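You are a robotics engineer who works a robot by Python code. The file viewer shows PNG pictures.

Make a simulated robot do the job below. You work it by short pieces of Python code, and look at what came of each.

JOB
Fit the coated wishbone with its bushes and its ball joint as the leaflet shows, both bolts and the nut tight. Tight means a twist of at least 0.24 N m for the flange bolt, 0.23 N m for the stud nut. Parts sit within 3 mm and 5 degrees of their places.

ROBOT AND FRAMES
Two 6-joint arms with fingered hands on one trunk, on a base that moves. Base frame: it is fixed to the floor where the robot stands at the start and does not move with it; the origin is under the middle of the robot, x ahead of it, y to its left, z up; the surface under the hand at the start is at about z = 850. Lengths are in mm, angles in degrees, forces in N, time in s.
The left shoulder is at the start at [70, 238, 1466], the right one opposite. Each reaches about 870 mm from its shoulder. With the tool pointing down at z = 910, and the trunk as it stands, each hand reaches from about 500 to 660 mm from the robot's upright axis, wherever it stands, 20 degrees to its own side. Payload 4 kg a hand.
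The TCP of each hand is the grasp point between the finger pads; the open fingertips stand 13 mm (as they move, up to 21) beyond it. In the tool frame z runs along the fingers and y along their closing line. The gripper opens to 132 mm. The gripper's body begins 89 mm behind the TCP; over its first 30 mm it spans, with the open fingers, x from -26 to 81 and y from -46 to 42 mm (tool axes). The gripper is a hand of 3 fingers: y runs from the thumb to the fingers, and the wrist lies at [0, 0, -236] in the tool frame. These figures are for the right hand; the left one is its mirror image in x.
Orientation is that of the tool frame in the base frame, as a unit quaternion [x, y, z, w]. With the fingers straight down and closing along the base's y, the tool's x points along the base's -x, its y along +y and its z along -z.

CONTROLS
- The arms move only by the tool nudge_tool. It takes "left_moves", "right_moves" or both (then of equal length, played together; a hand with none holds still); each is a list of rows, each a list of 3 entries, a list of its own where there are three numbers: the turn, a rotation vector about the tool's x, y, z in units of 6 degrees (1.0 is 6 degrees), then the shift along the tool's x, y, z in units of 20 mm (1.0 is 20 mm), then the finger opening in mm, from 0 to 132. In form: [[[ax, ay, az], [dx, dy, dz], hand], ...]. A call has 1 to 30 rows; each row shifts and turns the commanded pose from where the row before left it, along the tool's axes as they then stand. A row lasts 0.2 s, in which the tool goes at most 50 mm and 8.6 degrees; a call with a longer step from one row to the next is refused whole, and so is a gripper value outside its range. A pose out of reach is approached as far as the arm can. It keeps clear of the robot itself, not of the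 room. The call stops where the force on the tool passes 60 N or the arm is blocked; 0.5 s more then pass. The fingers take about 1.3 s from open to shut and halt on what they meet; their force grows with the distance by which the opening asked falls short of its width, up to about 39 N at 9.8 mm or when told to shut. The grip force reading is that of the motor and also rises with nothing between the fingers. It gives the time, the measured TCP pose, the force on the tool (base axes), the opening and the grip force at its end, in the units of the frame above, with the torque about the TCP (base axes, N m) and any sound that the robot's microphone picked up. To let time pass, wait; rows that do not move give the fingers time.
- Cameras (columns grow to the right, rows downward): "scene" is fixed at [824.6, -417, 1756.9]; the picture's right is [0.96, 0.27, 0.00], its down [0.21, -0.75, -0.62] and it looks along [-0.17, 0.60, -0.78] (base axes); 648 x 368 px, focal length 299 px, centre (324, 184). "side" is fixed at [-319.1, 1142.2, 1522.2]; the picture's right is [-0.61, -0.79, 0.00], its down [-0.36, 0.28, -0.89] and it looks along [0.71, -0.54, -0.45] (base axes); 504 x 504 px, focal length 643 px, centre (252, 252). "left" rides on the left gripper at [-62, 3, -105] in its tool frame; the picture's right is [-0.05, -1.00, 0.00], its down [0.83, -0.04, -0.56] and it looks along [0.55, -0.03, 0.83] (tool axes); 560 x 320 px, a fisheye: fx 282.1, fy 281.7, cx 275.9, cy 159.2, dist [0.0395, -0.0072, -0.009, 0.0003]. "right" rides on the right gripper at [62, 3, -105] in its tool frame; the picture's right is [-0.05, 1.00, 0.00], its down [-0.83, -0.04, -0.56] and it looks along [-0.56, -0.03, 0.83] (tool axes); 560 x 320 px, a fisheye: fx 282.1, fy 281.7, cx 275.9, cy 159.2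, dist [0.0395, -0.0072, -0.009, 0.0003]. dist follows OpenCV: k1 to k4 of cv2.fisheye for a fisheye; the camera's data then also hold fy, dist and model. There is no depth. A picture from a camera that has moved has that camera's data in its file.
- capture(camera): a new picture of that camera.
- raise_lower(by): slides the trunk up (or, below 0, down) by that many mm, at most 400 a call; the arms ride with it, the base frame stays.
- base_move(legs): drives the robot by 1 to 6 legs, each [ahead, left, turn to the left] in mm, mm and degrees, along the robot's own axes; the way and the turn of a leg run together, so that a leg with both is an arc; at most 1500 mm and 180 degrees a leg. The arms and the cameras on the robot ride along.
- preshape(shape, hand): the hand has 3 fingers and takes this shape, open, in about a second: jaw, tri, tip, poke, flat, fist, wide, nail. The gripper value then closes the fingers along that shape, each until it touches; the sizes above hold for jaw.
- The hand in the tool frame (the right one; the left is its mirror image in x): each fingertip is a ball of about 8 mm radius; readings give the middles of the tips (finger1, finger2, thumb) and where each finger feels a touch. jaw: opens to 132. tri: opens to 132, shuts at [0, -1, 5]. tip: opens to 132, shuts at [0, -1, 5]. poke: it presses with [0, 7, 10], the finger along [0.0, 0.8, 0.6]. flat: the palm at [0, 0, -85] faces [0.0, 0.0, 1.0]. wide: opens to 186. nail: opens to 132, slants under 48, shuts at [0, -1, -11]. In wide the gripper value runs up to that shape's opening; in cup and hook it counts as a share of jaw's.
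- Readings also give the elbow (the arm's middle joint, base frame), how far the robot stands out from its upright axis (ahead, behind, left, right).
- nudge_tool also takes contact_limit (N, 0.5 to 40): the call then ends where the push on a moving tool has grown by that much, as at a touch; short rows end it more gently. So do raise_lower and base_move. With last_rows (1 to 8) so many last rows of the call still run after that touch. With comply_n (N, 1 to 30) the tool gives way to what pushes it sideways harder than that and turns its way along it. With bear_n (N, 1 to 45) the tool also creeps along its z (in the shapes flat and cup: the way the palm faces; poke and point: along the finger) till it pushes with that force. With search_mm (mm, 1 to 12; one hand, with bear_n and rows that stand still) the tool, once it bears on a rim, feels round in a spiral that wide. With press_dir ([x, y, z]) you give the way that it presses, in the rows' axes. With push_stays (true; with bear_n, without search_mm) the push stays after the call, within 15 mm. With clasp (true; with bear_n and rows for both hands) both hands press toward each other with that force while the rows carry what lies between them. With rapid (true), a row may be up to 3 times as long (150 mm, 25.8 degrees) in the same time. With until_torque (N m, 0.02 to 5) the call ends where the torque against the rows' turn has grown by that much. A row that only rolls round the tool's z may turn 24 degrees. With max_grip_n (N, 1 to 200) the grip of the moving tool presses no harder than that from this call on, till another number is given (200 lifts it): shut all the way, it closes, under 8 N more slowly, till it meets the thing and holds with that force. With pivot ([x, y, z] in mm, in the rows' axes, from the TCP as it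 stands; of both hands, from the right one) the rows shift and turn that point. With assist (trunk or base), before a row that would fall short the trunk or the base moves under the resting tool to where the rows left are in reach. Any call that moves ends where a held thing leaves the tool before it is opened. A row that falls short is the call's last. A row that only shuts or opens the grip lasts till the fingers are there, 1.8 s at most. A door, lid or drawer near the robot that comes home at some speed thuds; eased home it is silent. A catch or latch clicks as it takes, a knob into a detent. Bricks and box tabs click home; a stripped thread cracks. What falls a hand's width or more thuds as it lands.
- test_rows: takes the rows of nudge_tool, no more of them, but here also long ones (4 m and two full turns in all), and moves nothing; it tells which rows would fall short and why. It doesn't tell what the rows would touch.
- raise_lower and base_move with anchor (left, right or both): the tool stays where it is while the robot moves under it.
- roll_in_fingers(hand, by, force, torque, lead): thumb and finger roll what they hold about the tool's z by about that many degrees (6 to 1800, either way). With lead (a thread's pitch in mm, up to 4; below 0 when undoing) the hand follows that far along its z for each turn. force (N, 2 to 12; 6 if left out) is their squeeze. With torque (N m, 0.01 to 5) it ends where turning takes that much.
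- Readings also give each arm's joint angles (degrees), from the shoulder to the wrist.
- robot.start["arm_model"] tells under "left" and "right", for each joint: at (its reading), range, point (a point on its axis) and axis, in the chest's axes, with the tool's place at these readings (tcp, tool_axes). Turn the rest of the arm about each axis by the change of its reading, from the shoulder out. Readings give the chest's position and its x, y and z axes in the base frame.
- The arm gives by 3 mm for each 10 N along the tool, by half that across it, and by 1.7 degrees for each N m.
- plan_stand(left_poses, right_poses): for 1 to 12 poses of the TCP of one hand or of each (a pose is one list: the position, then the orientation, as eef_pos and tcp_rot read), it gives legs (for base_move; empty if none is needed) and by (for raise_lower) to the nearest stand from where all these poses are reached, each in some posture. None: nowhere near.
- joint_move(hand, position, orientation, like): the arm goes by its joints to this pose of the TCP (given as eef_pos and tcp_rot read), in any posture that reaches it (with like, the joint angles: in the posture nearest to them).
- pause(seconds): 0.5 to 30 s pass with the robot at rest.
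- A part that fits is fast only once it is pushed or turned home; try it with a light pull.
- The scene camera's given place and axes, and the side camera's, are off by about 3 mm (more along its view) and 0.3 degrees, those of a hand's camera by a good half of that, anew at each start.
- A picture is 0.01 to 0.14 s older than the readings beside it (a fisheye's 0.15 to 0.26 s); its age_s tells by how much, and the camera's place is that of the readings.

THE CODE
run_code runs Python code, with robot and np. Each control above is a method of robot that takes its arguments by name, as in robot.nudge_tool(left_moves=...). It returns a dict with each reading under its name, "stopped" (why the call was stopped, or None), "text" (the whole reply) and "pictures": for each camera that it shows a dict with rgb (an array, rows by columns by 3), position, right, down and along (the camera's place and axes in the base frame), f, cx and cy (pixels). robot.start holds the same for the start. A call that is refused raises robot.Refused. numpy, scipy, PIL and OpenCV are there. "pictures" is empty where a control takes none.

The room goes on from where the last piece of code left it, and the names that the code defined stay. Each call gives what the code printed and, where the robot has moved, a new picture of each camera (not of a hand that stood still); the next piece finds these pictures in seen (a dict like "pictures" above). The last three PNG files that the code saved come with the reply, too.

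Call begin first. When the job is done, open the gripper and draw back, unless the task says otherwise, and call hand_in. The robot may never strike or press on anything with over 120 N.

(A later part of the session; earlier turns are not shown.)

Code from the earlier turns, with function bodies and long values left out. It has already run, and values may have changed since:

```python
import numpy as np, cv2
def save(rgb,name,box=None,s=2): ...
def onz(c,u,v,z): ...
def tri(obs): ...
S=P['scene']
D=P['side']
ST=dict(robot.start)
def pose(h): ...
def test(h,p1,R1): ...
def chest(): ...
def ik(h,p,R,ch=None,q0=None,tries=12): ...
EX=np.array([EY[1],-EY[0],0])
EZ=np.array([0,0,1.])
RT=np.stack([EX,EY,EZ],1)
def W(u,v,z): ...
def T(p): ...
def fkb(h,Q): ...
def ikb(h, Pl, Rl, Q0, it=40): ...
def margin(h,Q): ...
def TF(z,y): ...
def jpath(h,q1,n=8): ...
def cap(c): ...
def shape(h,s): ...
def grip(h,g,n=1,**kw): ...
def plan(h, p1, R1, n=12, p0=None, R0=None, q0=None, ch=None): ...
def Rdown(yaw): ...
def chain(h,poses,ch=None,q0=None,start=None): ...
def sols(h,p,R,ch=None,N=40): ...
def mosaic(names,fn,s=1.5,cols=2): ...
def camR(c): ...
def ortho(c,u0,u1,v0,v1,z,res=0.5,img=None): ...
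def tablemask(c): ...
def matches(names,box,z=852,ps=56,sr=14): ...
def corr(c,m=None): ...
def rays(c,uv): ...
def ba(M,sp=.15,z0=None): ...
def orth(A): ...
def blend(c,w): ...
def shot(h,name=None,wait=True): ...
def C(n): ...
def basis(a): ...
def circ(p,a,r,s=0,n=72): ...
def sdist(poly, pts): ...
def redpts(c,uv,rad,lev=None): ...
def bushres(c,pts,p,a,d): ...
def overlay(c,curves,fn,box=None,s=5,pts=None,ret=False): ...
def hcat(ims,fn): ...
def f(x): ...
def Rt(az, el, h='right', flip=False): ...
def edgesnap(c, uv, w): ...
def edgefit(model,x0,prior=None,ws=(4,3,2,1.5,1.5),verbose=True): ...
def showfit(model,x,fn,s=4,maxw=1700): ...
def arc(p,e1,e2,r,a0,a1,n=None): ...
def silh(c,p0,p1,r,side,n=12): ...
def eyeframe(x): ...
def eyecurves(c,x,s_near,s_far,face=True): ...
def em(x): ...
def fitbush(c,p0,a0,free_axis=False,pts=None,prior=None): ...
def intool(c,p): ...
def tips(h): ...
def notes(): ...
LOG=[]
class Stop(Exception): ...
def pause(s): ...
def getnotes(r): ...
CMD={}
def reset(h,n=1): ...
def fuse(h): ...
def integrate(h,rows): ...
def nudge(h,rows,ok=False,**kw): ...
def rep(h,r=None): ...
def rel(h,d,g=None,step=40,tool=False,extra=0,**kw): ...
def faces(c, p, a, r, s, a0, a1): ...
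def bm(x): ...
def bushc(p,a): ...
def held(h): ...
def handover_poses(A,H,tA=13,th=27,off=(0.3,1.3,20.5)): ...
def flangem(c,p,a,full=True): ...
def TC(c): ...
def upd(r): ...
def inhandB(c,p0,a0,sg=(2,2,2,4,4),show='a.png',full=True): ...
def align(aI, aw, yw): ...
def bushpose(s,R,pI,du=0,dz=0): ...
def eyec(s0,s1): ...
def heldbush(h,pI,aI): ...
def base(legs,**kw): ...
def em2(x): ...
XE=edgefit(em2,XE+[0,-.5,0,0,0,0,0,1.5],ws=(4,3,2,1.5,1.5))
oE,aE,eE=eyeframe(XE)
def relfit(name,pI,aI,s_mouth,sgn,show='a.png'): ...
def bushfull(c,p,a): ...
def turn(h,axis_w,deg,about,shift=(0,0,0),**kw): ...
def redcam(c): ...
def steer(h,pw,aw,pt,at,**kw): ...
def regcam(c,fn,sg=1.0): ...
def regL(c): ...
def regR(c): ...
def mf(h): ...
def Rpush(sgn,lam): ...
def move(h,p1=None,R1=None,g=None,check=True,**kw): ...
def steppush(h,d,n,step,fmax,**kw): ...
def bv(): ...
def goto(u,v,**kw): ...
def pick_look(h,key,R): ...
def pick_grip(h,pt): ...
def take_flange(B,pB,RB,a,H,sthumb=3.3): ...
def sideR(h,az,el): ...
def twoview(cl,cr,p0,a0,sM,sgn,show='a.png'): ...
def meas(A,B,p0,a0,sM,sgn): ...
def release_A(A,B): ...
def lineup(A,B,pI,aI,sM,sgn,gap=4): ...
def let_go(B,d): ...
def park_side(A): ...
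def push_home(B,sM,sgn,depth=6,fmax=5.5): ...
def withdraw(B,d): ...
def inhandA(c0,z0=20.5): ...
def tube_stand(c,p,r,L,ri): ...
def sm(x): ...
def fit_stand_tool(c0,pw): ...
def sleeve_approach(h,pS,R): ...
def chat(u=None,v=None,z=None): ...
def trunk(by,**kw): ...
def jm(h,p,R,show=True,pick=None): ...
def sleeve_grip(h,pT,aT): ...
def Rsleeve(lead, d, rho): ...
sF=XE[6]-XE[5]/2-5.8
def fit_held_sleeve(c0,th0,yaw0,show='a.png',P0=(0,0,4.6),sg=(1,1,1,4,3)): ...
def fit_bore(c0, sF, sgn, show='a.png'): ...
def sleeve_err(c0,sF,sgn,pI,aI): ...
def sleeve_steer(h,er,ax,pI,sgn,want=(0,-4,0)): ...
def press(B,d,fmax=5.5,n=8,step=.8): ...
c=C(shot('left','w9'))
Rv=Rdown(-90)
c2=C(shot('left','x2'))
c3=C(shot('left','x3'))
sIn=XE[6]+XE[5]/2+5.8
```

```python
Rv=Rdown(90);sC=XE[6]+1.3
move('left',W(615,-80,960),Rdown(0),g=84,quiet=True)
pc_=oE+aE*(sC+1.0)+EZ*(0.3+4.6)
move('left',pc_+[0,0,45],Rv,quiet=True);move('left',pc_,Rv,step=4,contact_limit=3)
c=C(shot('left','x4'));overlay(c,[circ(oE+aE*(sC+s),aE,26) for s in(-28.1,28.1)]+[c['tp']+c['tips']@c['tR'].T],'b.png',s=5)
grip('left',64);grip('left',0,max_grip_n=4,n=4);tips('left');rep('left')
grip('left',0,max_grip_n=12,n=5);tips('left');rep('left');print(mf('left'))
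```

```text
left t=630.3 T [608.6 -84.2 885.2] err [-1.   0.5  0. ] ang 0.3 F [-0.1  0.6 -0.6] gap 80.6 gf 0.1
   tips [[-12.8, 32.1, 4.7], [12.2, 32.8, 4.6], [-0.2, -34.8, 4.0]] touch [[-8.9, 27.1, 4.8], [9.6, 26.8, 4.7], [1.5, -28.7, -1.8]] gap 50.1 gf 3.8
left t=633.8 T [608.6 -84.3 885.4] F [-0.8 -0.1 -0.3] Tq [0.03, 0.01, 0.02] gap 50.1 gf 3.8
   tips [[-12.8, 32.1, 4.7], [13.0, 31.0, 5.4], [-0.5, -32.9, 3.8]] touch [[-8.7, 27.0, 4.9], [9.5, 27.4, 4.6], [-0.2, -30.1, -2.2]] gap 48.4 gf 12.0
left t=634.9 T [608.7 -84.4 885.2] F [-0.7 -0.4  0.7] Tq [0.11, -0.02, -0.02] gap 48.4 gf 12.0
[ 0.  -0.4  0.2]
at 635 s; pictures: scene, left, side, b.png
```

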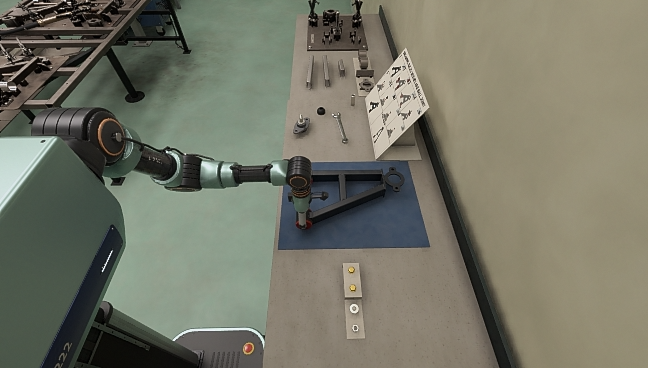

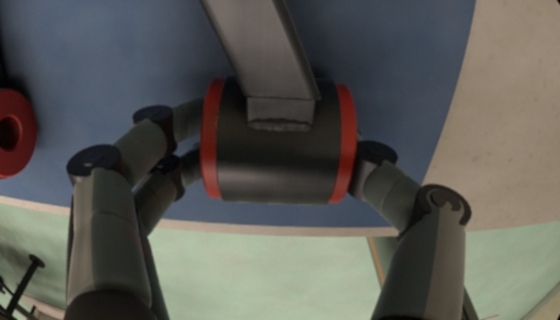

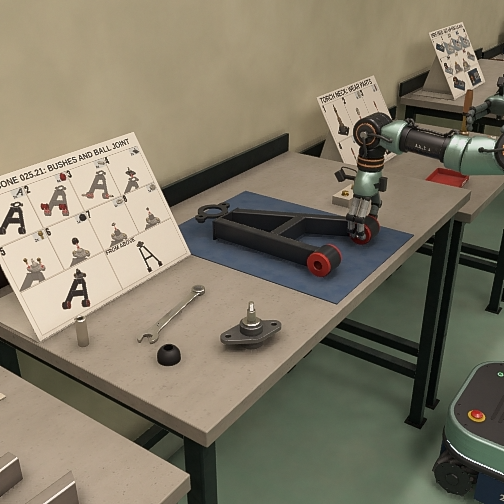

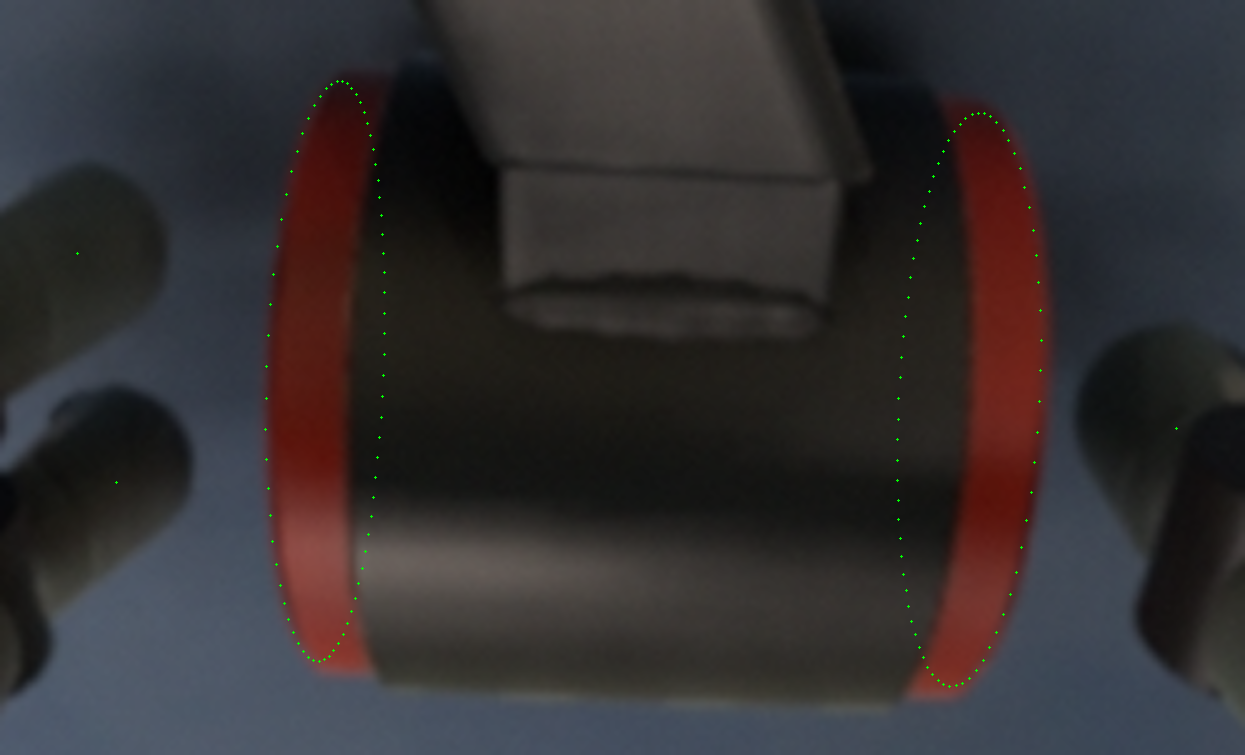

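```python
grip('left',60,ok=True);grip('left',84,max_grip_n=30,ok=True)
r=rel('left',T(aE)*-18,step=1.0,contact_limit=2.0)
steppush('left',-aE,6,.6,3.0)
rel('left',T(aE)*14,step=5);rel('left',[0,0,55])
move('left',W(615,-160,945),Rv,g=110,quiet=True);c2=C(shot('left','x2'))
move('left',W(615,-10,945),Rv,quiet=True);c3=C(shot('left','x3'))
hcat([overlay(c2,[circ(oE+aE*(sC-28.1),aE,26)],None,s=7),overlay(c3,[circ(oE+aE*(sC+28.1),aE,26)],None,s=7)],'a.png')
```

```text
left t=640.6 T [ 609.5 -102.5  883.1] F [-0.2  1.4  0.3] Tq [0.01, 0.04, -0.03] gap 83.0 gf 0.1
  [ 609.3 -102.4  883.1] [0.5 2.4 0.3] 85.0 [[-11.7, 44.4, 5.0], [10.7, 44.3, 6.5], None]
  [ 609.3 -102.7  883.1] [0.7 4.  0.4] 85.2 [[-10.5, 44.7, 5.3], [12.5, 43.9, 5.3], None]
left t=643.9 T [610.2 -90.8 884.2] F [0.5 0.2 0.5] Tq [0.01, 0.02, -0.03] gap 81.6 gf 0.1
left t=644.9 T [610.2 -89.3 939.2] F [ 0.5  0.9 -0.1] Tq [-0.02, -0.02, 0.01] gap 83.6 gf 0.1
at 648 s; pictures: scene, left, side, a.png
```

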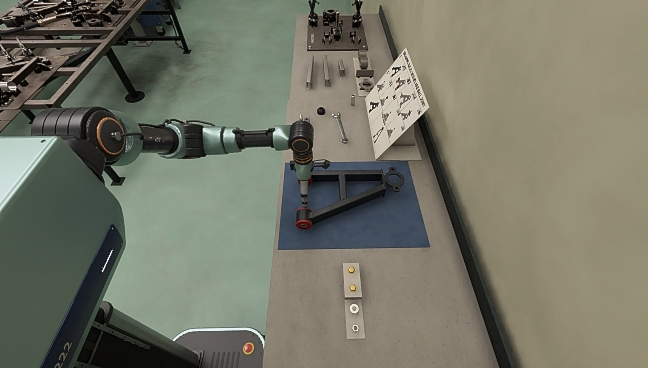

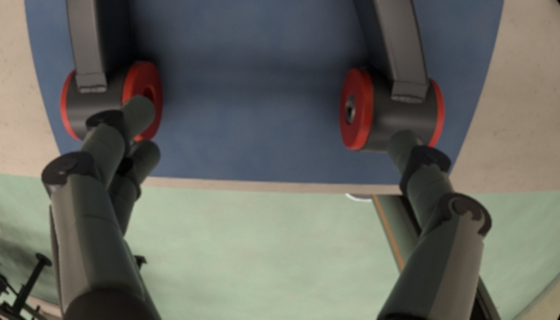

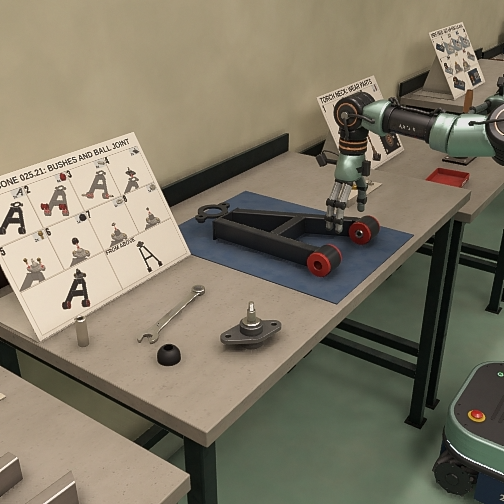

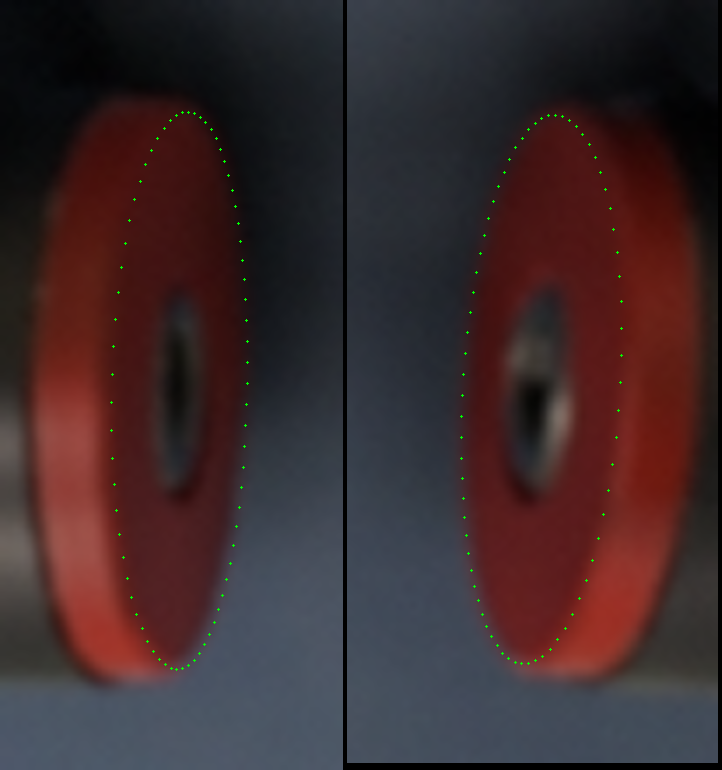

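```python
move('left',W(590,-150,975),Rdown(0),quiet=True)
move('left',W(480,-330,1040),Rt(-90,25,'left'),g=50,quiet=True)
u0,v0=bv()
print(ST['right_joint angles'])
chain('right',[(W(560,v0-200,1030),Rt(45,40)),(W(620,v0-230,1030),Rt(0,45))])
print(T(onz(S,297,20,850)),T(onz(S,292,90,850)),T(onz(S,335,45,850)),T(tri([(S,250+412/4,30+258/4),(D,402/5,120+992/5)])[0]))
```

```text
[-19.4, 30.4, 0.0, 111.1, 98.2, -79.6, 3.0]
   [ 560.  -686.7 1030. ] err 0.0 margin 8.3 [-37.6  50.7   0.  135.7  51.7 -37.6  72. ]
   [ 620.  -716.7 1030. ] err 0.0 margin 4.5 [-25.5  -4.5   0.  138.   -2.  -67.6  86.7]
[ 525.4 1536.7  850. ] [529.4 711.2 850. ] [ 772.6 1180.6  850. ] [829.9 582.1 906.5]
at 653 s; pictures: scene, left, side
```

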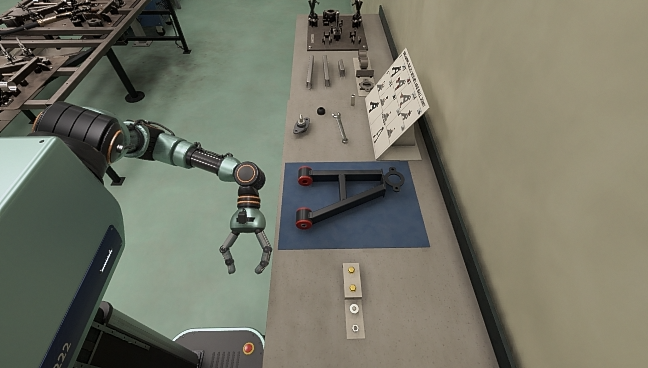

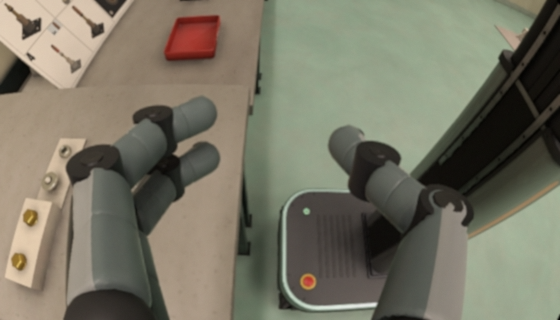

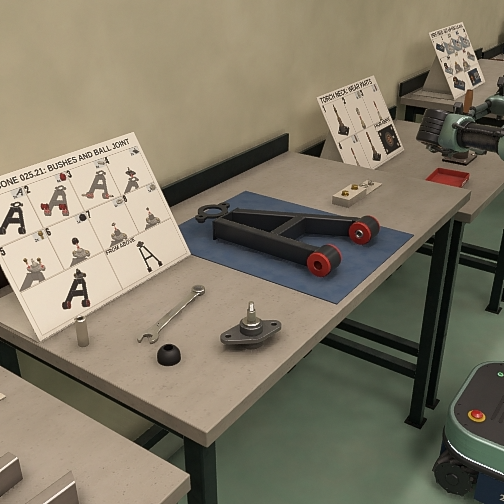

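```python
goto(196,820)
u0,v0=bv()
move('right',W(600,v0-220,1030),Rt(45,40),quiet=True)
move('right',W(760,582,975),Rt(0,35),g=50,quiet=True)
trunk(-118,anchor='both')
move('right',W(775,582,935),Rt(0,20),quiet=True)
c=C(shot('right','v3'));pS=W(829.5,582,850)
overlay(c,[k for _,k in tube_stand(c,pS,10,55,6)],'a.png',s=6)
```

```text
base [217.4 806.8] 16.1 chest z 1405.3
   !! ['left hand out of reach, approached as far as the arm can: row 1']
chest z 1331.6 [ 510.7  960.9 1040.1] [760.4 581.5 973.5]
at 667 s; pictures: scene, right, left, side, a.png
```

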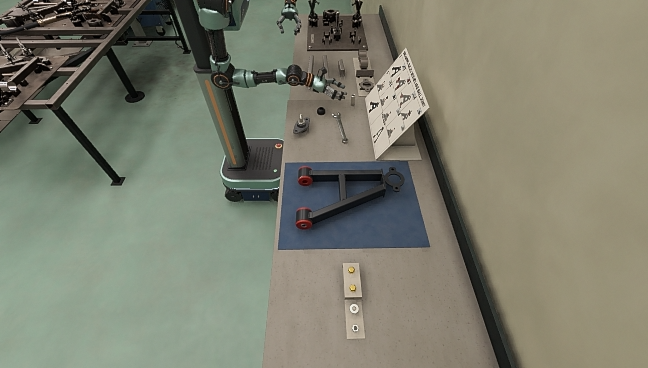

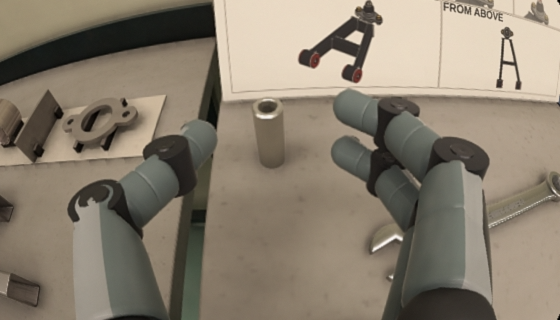

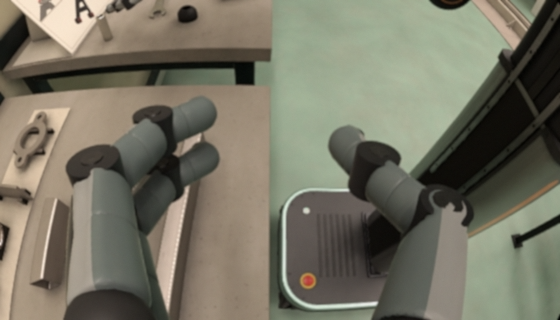

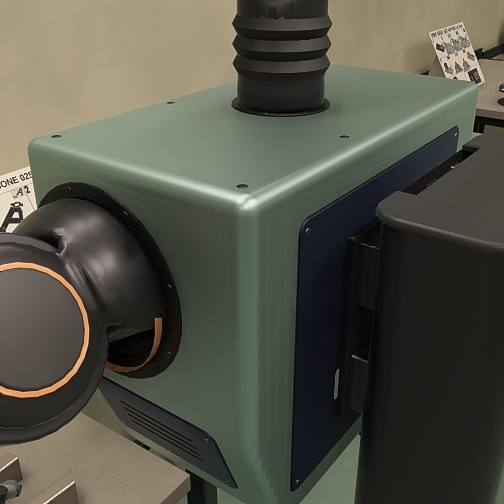

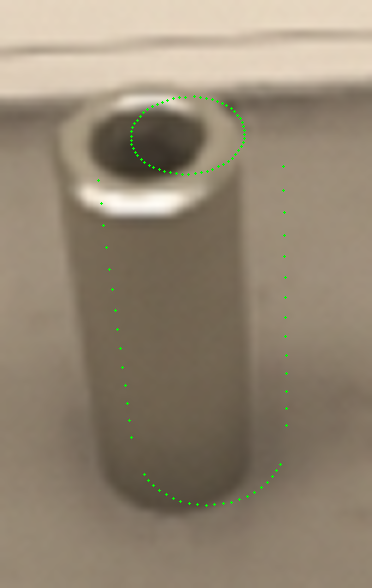

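```python
def sm(x): return tube_stand(c,W(x[0],x[1],850),10,54.5,5.9)
xs=edgefit(sm,[829,586.3],ws=(4,3,2,1.5));pS=W(*xs,850)
trunk(-35,anchor='right')
RS=Rt(0,18,'right');tg=pS+EZ*36.6-4.6*RS[:,2]
chain('right',[(tg-EX*45+[0,0,15],RS),(tg,RS)])
pT,aT=sleeve_approach('right',pS,RS)
```

```text
fit [828.77, 586.45] rms 0.41 n 107
chest z 1296.9 [ 512.1  960.4 1004.8] [775.6 581.2 935.1]
   [779.4 586.4 903. ] err 0.0 margin 4.0 [-13.7  -5.    0.  108.4   1.2 -22.8  83.6]
   [824.4 586.4 888. ] err 0.0 margin 4.1 [ -5.6  -4.2   0.   98.2  -0.2 -20.7  85.8]
fit [-1.33, -0.65, 1.26] rms 0.52 n 110
err in tool [ 1.4  0.6 -1.4]
right t=672.3 T [824.6 585.1 889.3] err [ 1.2 -0.8  0.4] ang 0.4 F [ 0.3 -0.4 -0.3] gap 50.6 gf 0.0
fit [0.53, -0.81, -0.03] rms 0.52 n 108
thumb level point [0.2 0.1 3.9]
at 673 s; pictures: scene, right, left, side, a.png
```

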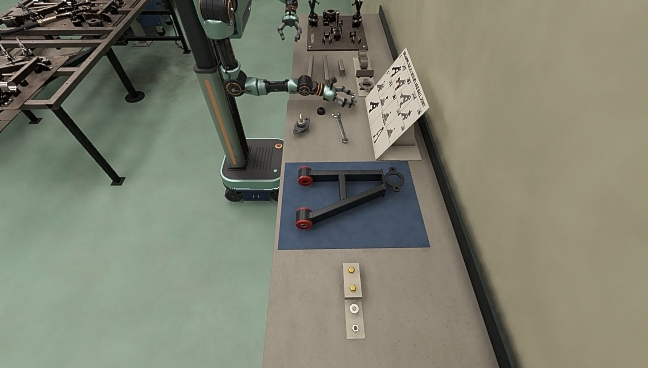

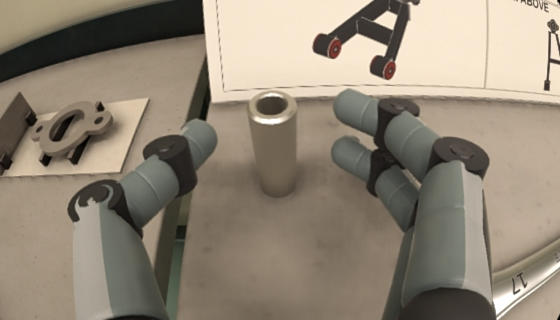

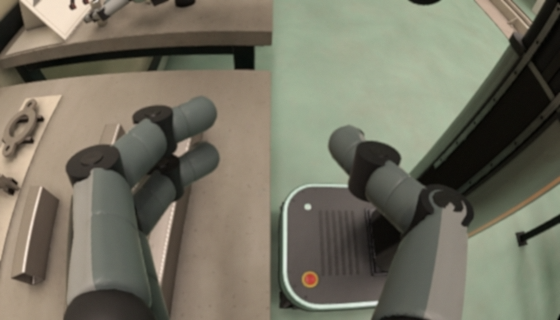

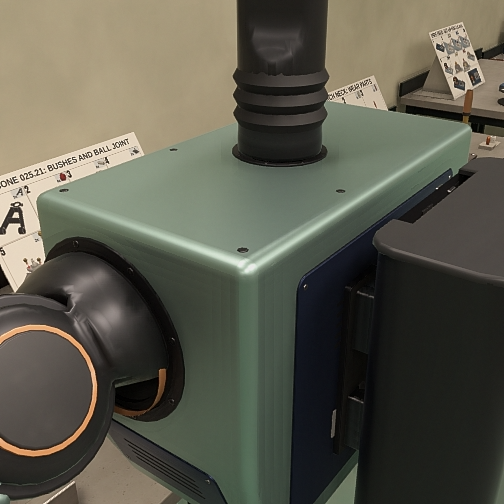

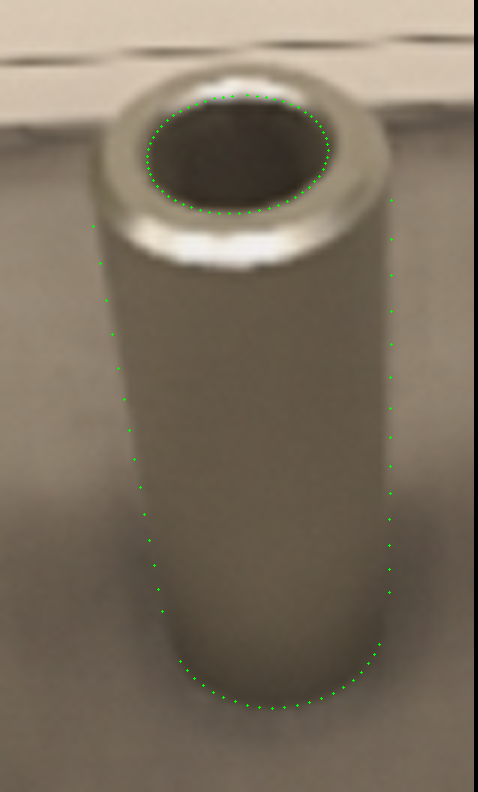

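```python
import inspect
rep('right')
```

```text
right t=672.3 T [824.6 585.1 889.3] F [ 0.3 -0.4 -0.3] Tq [0.02, 0.02, 0.02] gap 50.6 gf 0.0
at 673 s; pictures: none, as the robot has not moved
```

```python
h='right'
pT2=sleeve_grip(h,pT,aT)
rel(h,[-15,0,50],step=10);held(h);tips(h)
print(ST['right_joints'] if 'right_joints' in ST else [k for k in ST])
```

```text
tips [[11.8, 16.2, 5.5], [-12.2, 15.8, 5.1], [-0.3, -15.5, 4.2]] touch [[10.6, 9.4, 3.1], [-11.5, 9.6, 6.2], [-0.4, -8.8, 3.4]] gap 15.3 gf 5.3
   tips [[11.8, 16.2, 5.5], [-11.2, 15.0, 6.7], [-0.3, -15.5, 4.2]] touch [[10.9, 10.8, 2.9], [-11.3, 10.2, 6.0], [0.0, -9.2, 3.7]] gap 14.1 gf 9.9
right t=676.8 T [824.8 584.6 895. ] F [-0.8 -0.3 -0.4] Tq [-0.02, -0.03, 0.02] gap 14.1 gf 9.8
    right gap 14.1 touch [[11.2, 10.0, 2.0], [-11.1, 10.2, 5.7], [0.0, -9.5, 4.5]]
    right gap 14.1 touch [[11.7, 9.3, 1.6], [-10.5, 10.4, 5.4], [-0.2, -8.7, 4.4]]
right t=679.5 T [811.2 583.7 944.9] F [ 1.2  0.9 -0.7] Tq [0.02, 0.03, 0.03] gap 14.1 gf 9.5
    right gap 14.1 touch [[10.7, 9.0, 2.4], [-10.3, 9.9, 5.7], [0.2, -8.5, 4.7]]
   tips [[12.4, 14.9, 5.4], [-11.2, 15.0, 6.7], [-0.3, -15.5, 4.2]] touch [[10.7, 9.0, 2.4], [-10.3, 9.9, 5.7], [0.2, -8.5, 4.7]] gap 14.1 gf 9.5
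['stopped', 'text', 'clock', 'left_eef_pos', 'left_tcp_rot', 'left_ft_force', 'left_ft_torque', 'left_finger_gap', 'left_grip_force', 'left_shape', 'left_fingertips', 'left_joint angles', 'left_elbow', 'right_eef_pos', 'right_tcp_rot', 'right_ft_force', 'right_ft_torque', 'right_finger_gap', 'right_grip_force', 'right_shape', 'right_fingertips', 'right_joint angles', 'right_elbow', 'trunk travel left (down, up)', 'robot x, y, heading', 'stands out', 'chest position', 'chest axes', 'pictures', 'arm_model', 'right hand out of reach, approached as far as the arm can', "left joints allow a turn about the tool's z of", 'taken', "right joints allow a turn about the tool's z of", 'stopped in row 9 (left hand)', 'heard', 'stopped in row 3 (left hand)', 'stopped in row 4 (right hand)', 'stopped in row 6 (right hand)', 'stopped in row 5 (right hand)', 'left hand out of reach, approached as far as the arm can', 'stopped in row 14 (left hand)', 'right_touch']
at 679 s; pictures: scene, right, side
```

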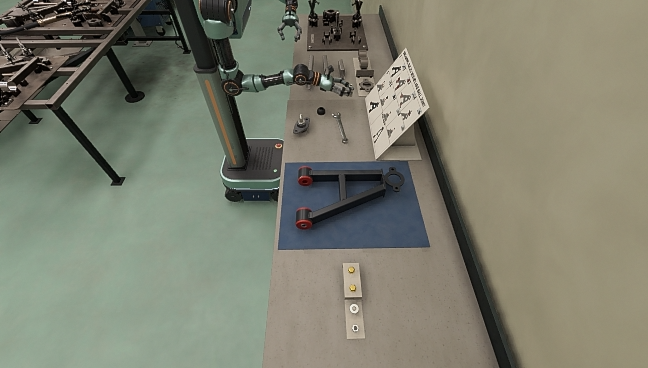

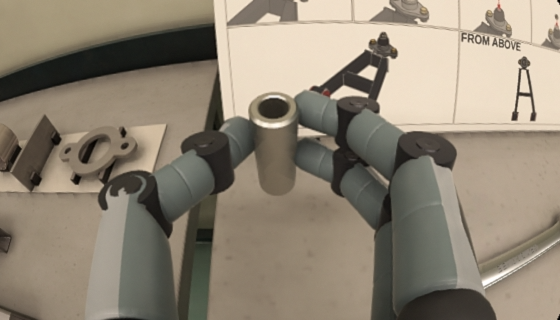

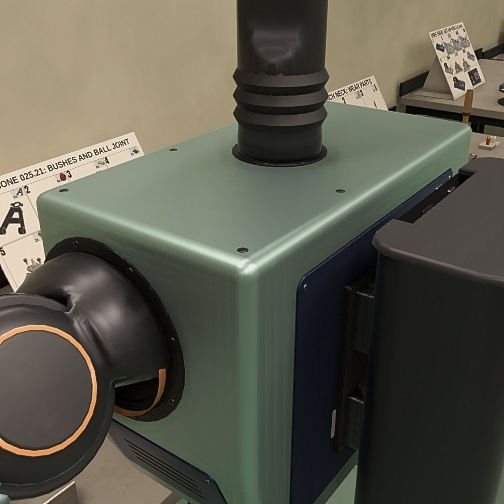

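```python
h='right'
print(ST['right_joint angles'])
print(plan(h,W(730,575,975),Rt(0,60,h),p0=CMD[h][0],R0=CMD[h][1]))
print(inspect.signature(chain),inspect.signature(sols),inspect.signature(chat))
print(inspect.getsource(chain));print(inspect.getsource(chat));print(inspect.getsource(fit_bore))
```

```text
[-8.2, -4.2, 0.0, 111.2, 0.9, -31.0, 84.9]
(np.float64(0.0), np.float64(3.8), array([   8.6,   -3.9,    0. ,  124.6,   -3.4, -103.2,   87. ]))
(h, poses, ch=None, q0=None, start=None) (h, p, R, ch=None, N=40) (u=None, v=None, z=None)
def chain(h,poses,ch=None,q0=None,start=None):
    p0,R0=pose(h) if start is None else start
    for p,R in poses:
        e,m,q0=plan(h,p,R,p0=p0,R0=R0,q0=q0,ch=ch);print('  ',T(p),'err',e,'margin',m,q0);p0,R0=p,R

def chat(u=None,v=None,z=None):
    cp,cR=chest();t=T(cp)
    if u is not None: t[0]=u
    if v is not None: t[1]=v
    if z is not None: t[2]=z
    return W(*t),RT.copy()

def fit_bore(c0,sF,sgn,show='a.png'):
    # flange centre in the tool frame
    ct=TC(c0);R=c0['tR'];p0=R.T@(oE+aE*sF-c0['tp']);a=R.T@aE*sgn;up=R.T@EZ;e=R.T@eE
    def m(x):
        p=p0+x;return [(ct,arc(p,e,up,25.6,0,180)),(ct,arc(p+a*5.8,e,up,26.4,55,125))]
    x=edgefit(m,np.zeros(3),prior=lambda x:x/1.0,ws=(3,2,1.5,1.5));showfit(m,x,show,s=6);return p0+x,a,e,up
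at 679 s; pictures: none, as the robot has not moved
```

```python
h='right'
move(h,W(730,570,975),Rt(0,60,h),step=15,astep=5);held(h)
trunk(110,anchor='both');held(h)
print(ST['right_joint angles'],ST['left_joint angles'])
aI=np.array([np.sin(np.radians(66)),0,-np.cos(np.radians(66))]);pI=np.array([-33,0,20.])
d=-aE;sgn=-1
R=Rsleeve(-aI,d,0);print(RT.T@R)
sF=XE[7]+XE[5]/2+5.8
pend=oE+aE*(sF+12);ptcp=pend-R@pI;print(T(pend),T(ptcp))
chain(h,[(W(640,570,985),R)])
```

```text
right t=681.7 T [731.2 570.5 975. ] err [1.2 0.5 0. ] ang 0.1 F [-0.3 -0.  -0.4] gap 13.7 gf 10.3
    right gap 13.7 touch [[11.6, 10.3, 1.7], [-10.9, 10.0, 5.9], [1.0, -8.8, 3.8]]
chest z 1404.1 [ 510.5  961.  1004.3] [729.9 569.2 974.4]
    right gap 13.7 touch [[10.9, 10.3, 2.3], [-11.2, 8.7, 5.6], [0.3, -8.7, 3.7]]
[-1.2, -1.3, 0.0, 114.5, -0.7, -83.2, 88.6] [-26.3, 37.8, 0.0, 114.7, 99.1, -74.4, 0.7]
[[-0.   1.   0. ]
 [ 0.9  0.  -0.4]
 [-0.4  0.  -0.9]]
[609.1 143.8 880.3] [609.  182.1 885.1]
   [640. 570. 985.] err 145.0 margin 0.0 [   5.    -9.     0.   110.2  -53.6 -106.7  -19.2]
at 684 s; pictures: scene, right, side
```

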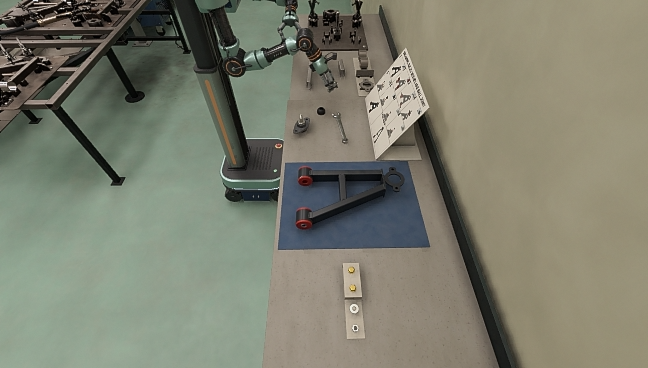

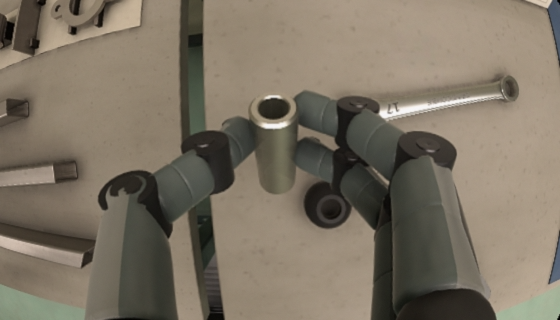

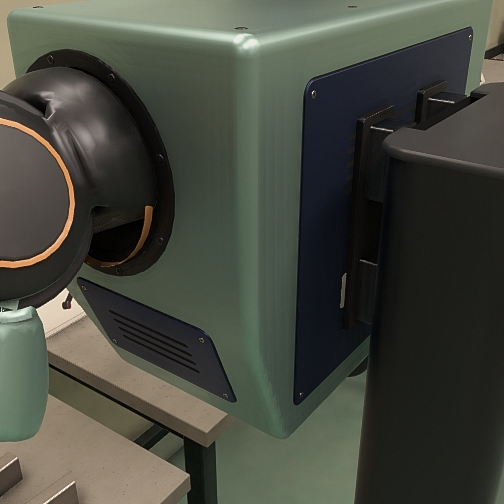

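```python
chain(h,[(W(700,520,985),Rt(0,70,h)),(W(630,495,985),R)])
print('final');chain(h,[(W(609,182,985),R),(ptcp,R),(ptcp-aE*30,R)],ch=chat(196,490,1400),start=(W(609,178,985),R),q0=np.array([0,0,0,110,-30,-90,0.]))
```

```text
[700. 520. 985.] err 0.0 margin 8.5 [  2.3  11.5   0.  114.8  11.3 -96.7  94. ]
   [630. 495. 985.] err 4.8 margin 0.0 [   3.6   -7.2    0.   112.5  -34.  -112.   -14.9]
final
   [609. 182. 985.] err 0.0 margin 1.7 [   3.9   -7.1    0.   113.   -34.2 -113.   -14.5]
   [609.  182.1 885.1] err 0.0 margin 2.1 [ -0.   -5.3   0.   98.9 -29.7 -97.8  -4.6]
   [609.  152.1 885.1] err 0.0 margin 4.2 [ -0.    0.4   0.   99.1 -23.9 -98.4  -3.9]
at 684 s; pictures: none, as the robot has not moved
```

```python
chain(h,[(W(700,520,980),Rt(0,70,h)),(W(655,485,975),R)])
```

```text
[700. 520. 980.] err 0.0 margin 8.5 [  1.9  11.3   0.  114.3  11.1 -95.8  93.8]
   [655. 485. 975.] err 0.0 margin 1.2 [   7.4   -4.1    0.   106.3  -30.3 -110.6  -12.2]
at 684 s; pictures: none, as the robot has not moved
```

```python
move(h,W(700,520,980),Rt(0,70,h),step=15,astep=5);held(h)
move(h,W(655,485,977),R,step=15,astep=6);held(h);print(ST['right_joint angles'])
goto(196,500);held(h);print(bv(),T(pose(h)[0]),T(pose('left')[0]))
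```

```text
right t=685.8 T [700.6 521.2 981.8] err [0.6 1.2 1.8] ang 0.3 F [ 0.4  0.2 -0.7] gap 13.7 gf 10.1
    right gap 13.7 touch [[10.8, 9.7, 2.0], [-10.4, 9.2, 6.2], [-0.1, -8.9, 3.6]]
right t=689.8 T [655.1 486.2 976.4] err [ 0.1  1.2 -0.6] ang 0.2 F [ 1.2  0.1 -1.3] gap 14.3 gf 10.2
    right gap 14.3 touch [[11.0, 10.8, 2.2], [-10.9, 10.2, 6.4], [0.0, -8.8, 5.1]]
[6.9, -3.8, 0.0, 107.5, -29.9, -111.3, -12.4]
base [198.5 506.2] 16.8 chest z 1403.2
    right gap 14.3 touch [[11.1, 10.3, 1.3], [-10.7, 9.9, 6.2], [0.8, -9.0, 3.9]]
[198.5 506.2] [639.9 187.4 976.3] [ 488.1  660.6 1004.7]
at 692 s; pictures: scene, right, left, side
```

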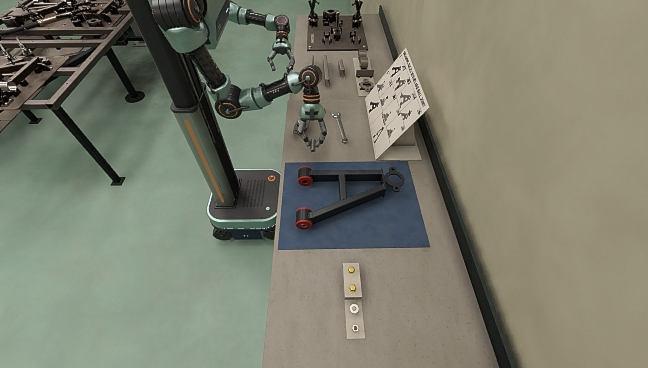

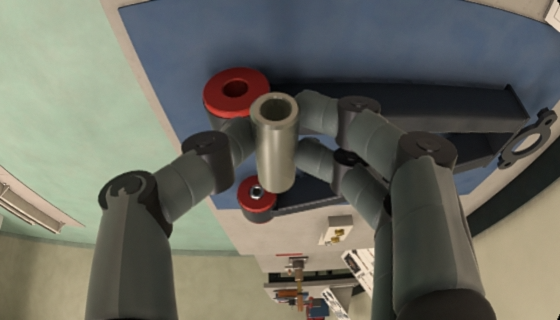

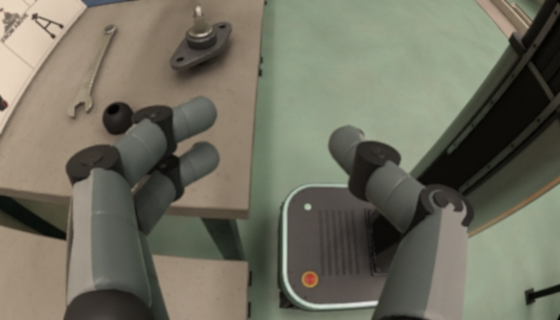

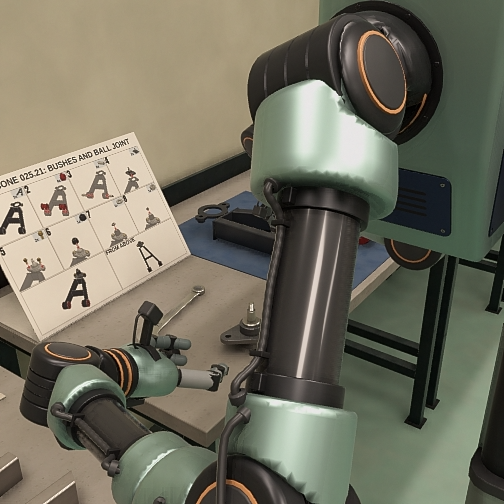

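```python
c0=shot(h);pI,aI=fit_held_sleeve(c0,66,0)
```

```text
fit [-0.48, 0.91, -0.57, 0.95, 2.27] rms 0.55 n 116
end [-34.1  -0.5  18.3] theta 66.9 yaw 2.3 thumb point [-0.5  0.9  4. ]
at 693 s; pictures: scene, side, a.png
```

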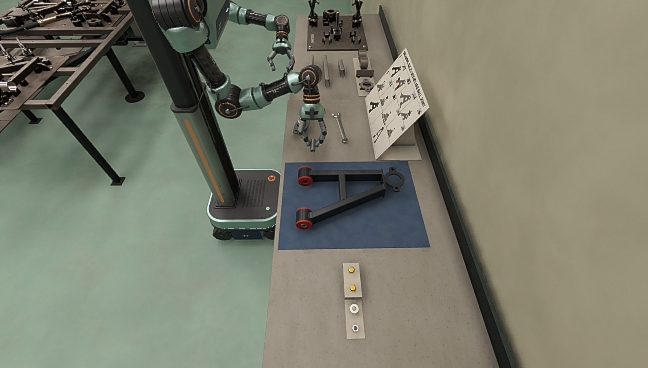

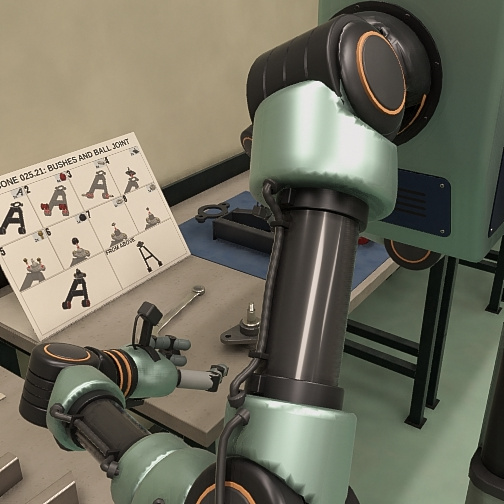

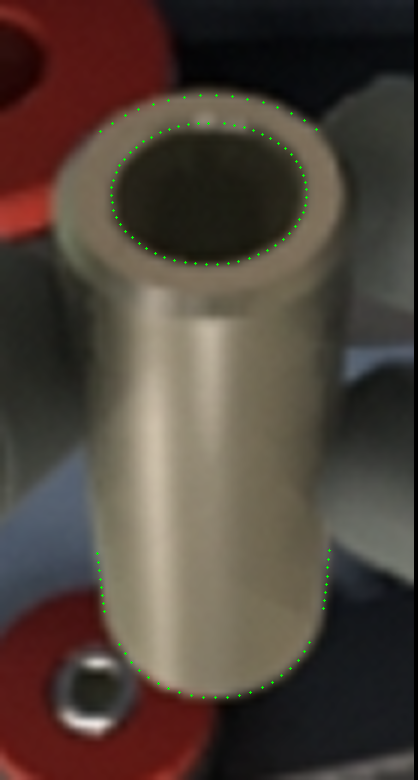

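```python
R=Rsleeve(-aI,d,0)
pend=oE+aE*(sF+14);ptcp=pend-R@pI;print(T(ptcp))
move(h,ptcp+EZ*60+aE*4,R,step=15,astep=5);print(ST['right_joint angles'])
move(h,ptcp,R,step=10,astep=5);held(h);print(ST['right_joint angles'])
c0=shot(h);pI,aI=fit_held_sleeve(c0,66.9,2,show='b.png')
er,ax=sleeve_err(c0,sF+1,sgn,pI,aI)
```

```text
[608.  184.4 883.8]
right t=694.8 T [607.3 188.4 943.6] err [-0.7 -0.  -0.2] ang 0.2 F [ 0.4 -0.3 -1. ] gap 13.6 gf 9.4
[-0.2, -3.4, 0.0, 109.8, -27.8, -107.3, -11.4]
right t=696.8 T [607.4 182.9 885. ] err [-0.7 -1.5  1.2] ang 0.2 F [ 0.3 -0.1 -1.1] gap 13.6 gf 9.6
    right gap 13.6 touch [[11.1, 10.6, 2.7], [-10.5, 10.1, 5.2], [0.0, -9.0, 3.5]]
[-1.7, -2.0, 0.0, 100.6, -25.3, -97.7, -6.7]
fit [-0.65, 0.79, -0.26, -0.17, 0.45] rms 0.54 n 116
end [-34.2  -0.8  18.8] theta 66.7 yaw 2.5 thumb point [-0.7  0.8  4.3]
fit [1.06, -0.37, -1.1] rms 0.78 n 26
sleeve end rel bore (u,in,z) [-0.4 -9.9  0.3] axis [-0.  57.3 -0.1]
at 697 s; pictures: scene, right, side, b.png, a.png
```

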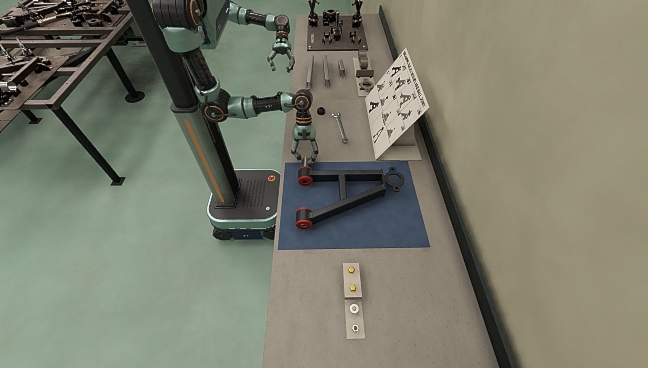

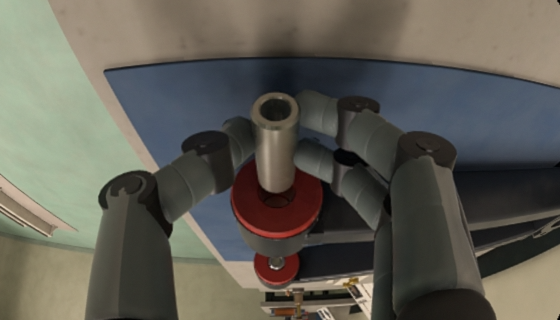

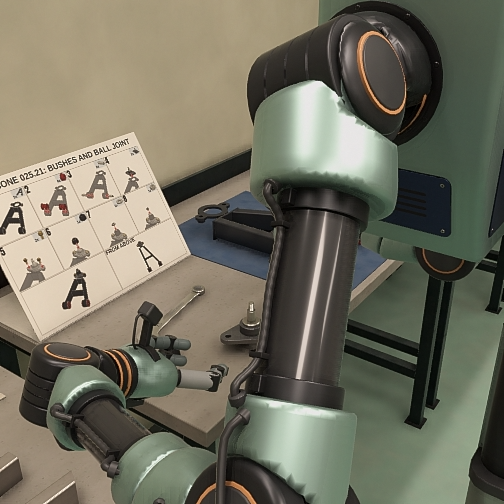

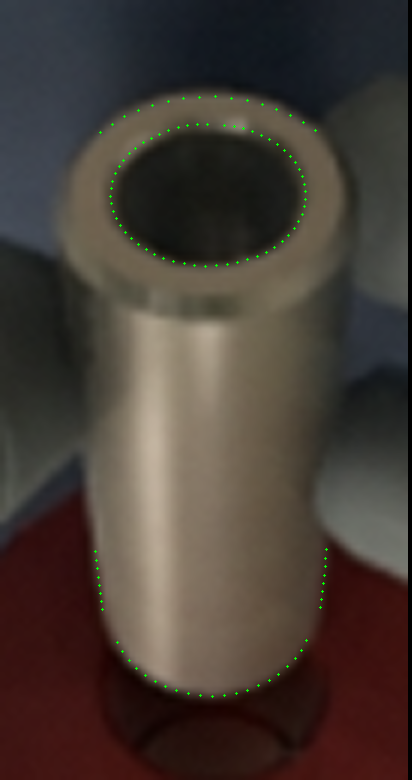

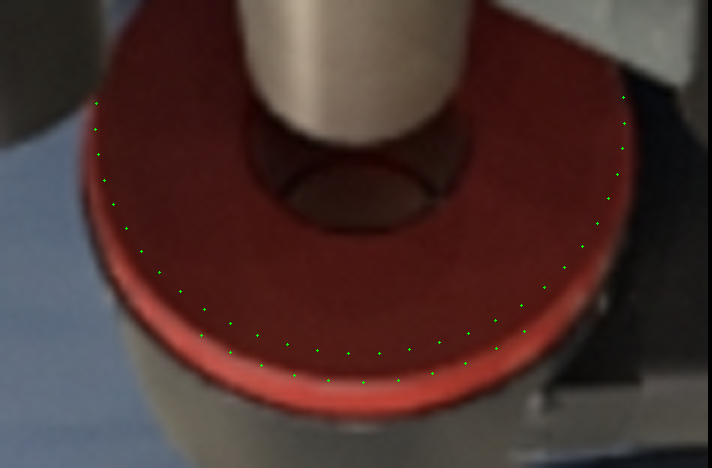

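```python
er,ax=sleeve_err(c0,sF-2.5,sgn,pI,aI)
```

```text
fit [-0.05, -0.62, -2.24] rms 0.57 n 42
sleeve end rel bore (u,in,z) [ -0.2 -13.9  -1.2] axis [-0.  57.3 -0.1]
at 697 s; pictures: a.png
```

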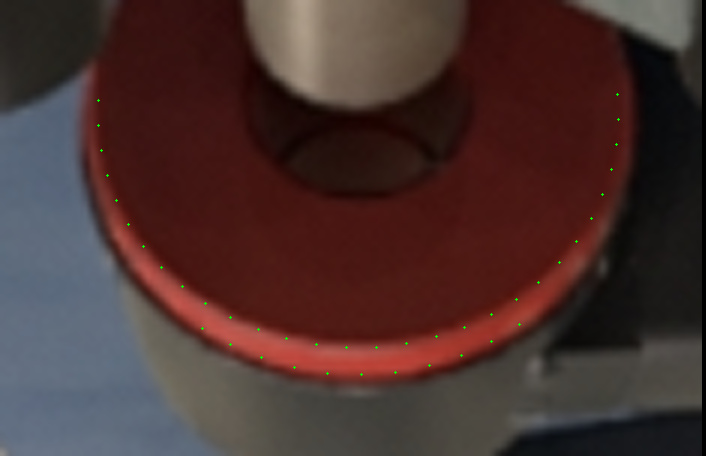

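```python
sleeve_steer(h,er+np.array([0,0,.5]),ax,pI,sgn,want=(0,-4,0))
c0=shot(h);pI,aI=fit_held_sleeve(c0,66.7,2.4,show='b.png')
er,ax=sleeve_err(c0,sF-1.5,sgn,pI,aI)
```

```text
right t=698.2 T [607.7 173.6 884.2] err [-0.3 -0.3 -0.6] ang 0.1 F [-0.   0.9 -0.4] gap 13.6 gf 9.8
fit [-0.68, 0.82, -0.21, -0.02, 0.06] rms 0.52 n 116
end [-34.3  -0.7  18.9] theta 66.7 yaw 2.5 thumb point [-0.7  0.8  4.4]
fit [0.8, 0.06, -0.55] rms 0.48 n 41
sleeve end rel bore (u,in,z) [-0.5 -3.5 -0.2] axis [-0.1 57.3 -0.2]
at 699 s; pictures: scene, right, side, b.png, a.png
```

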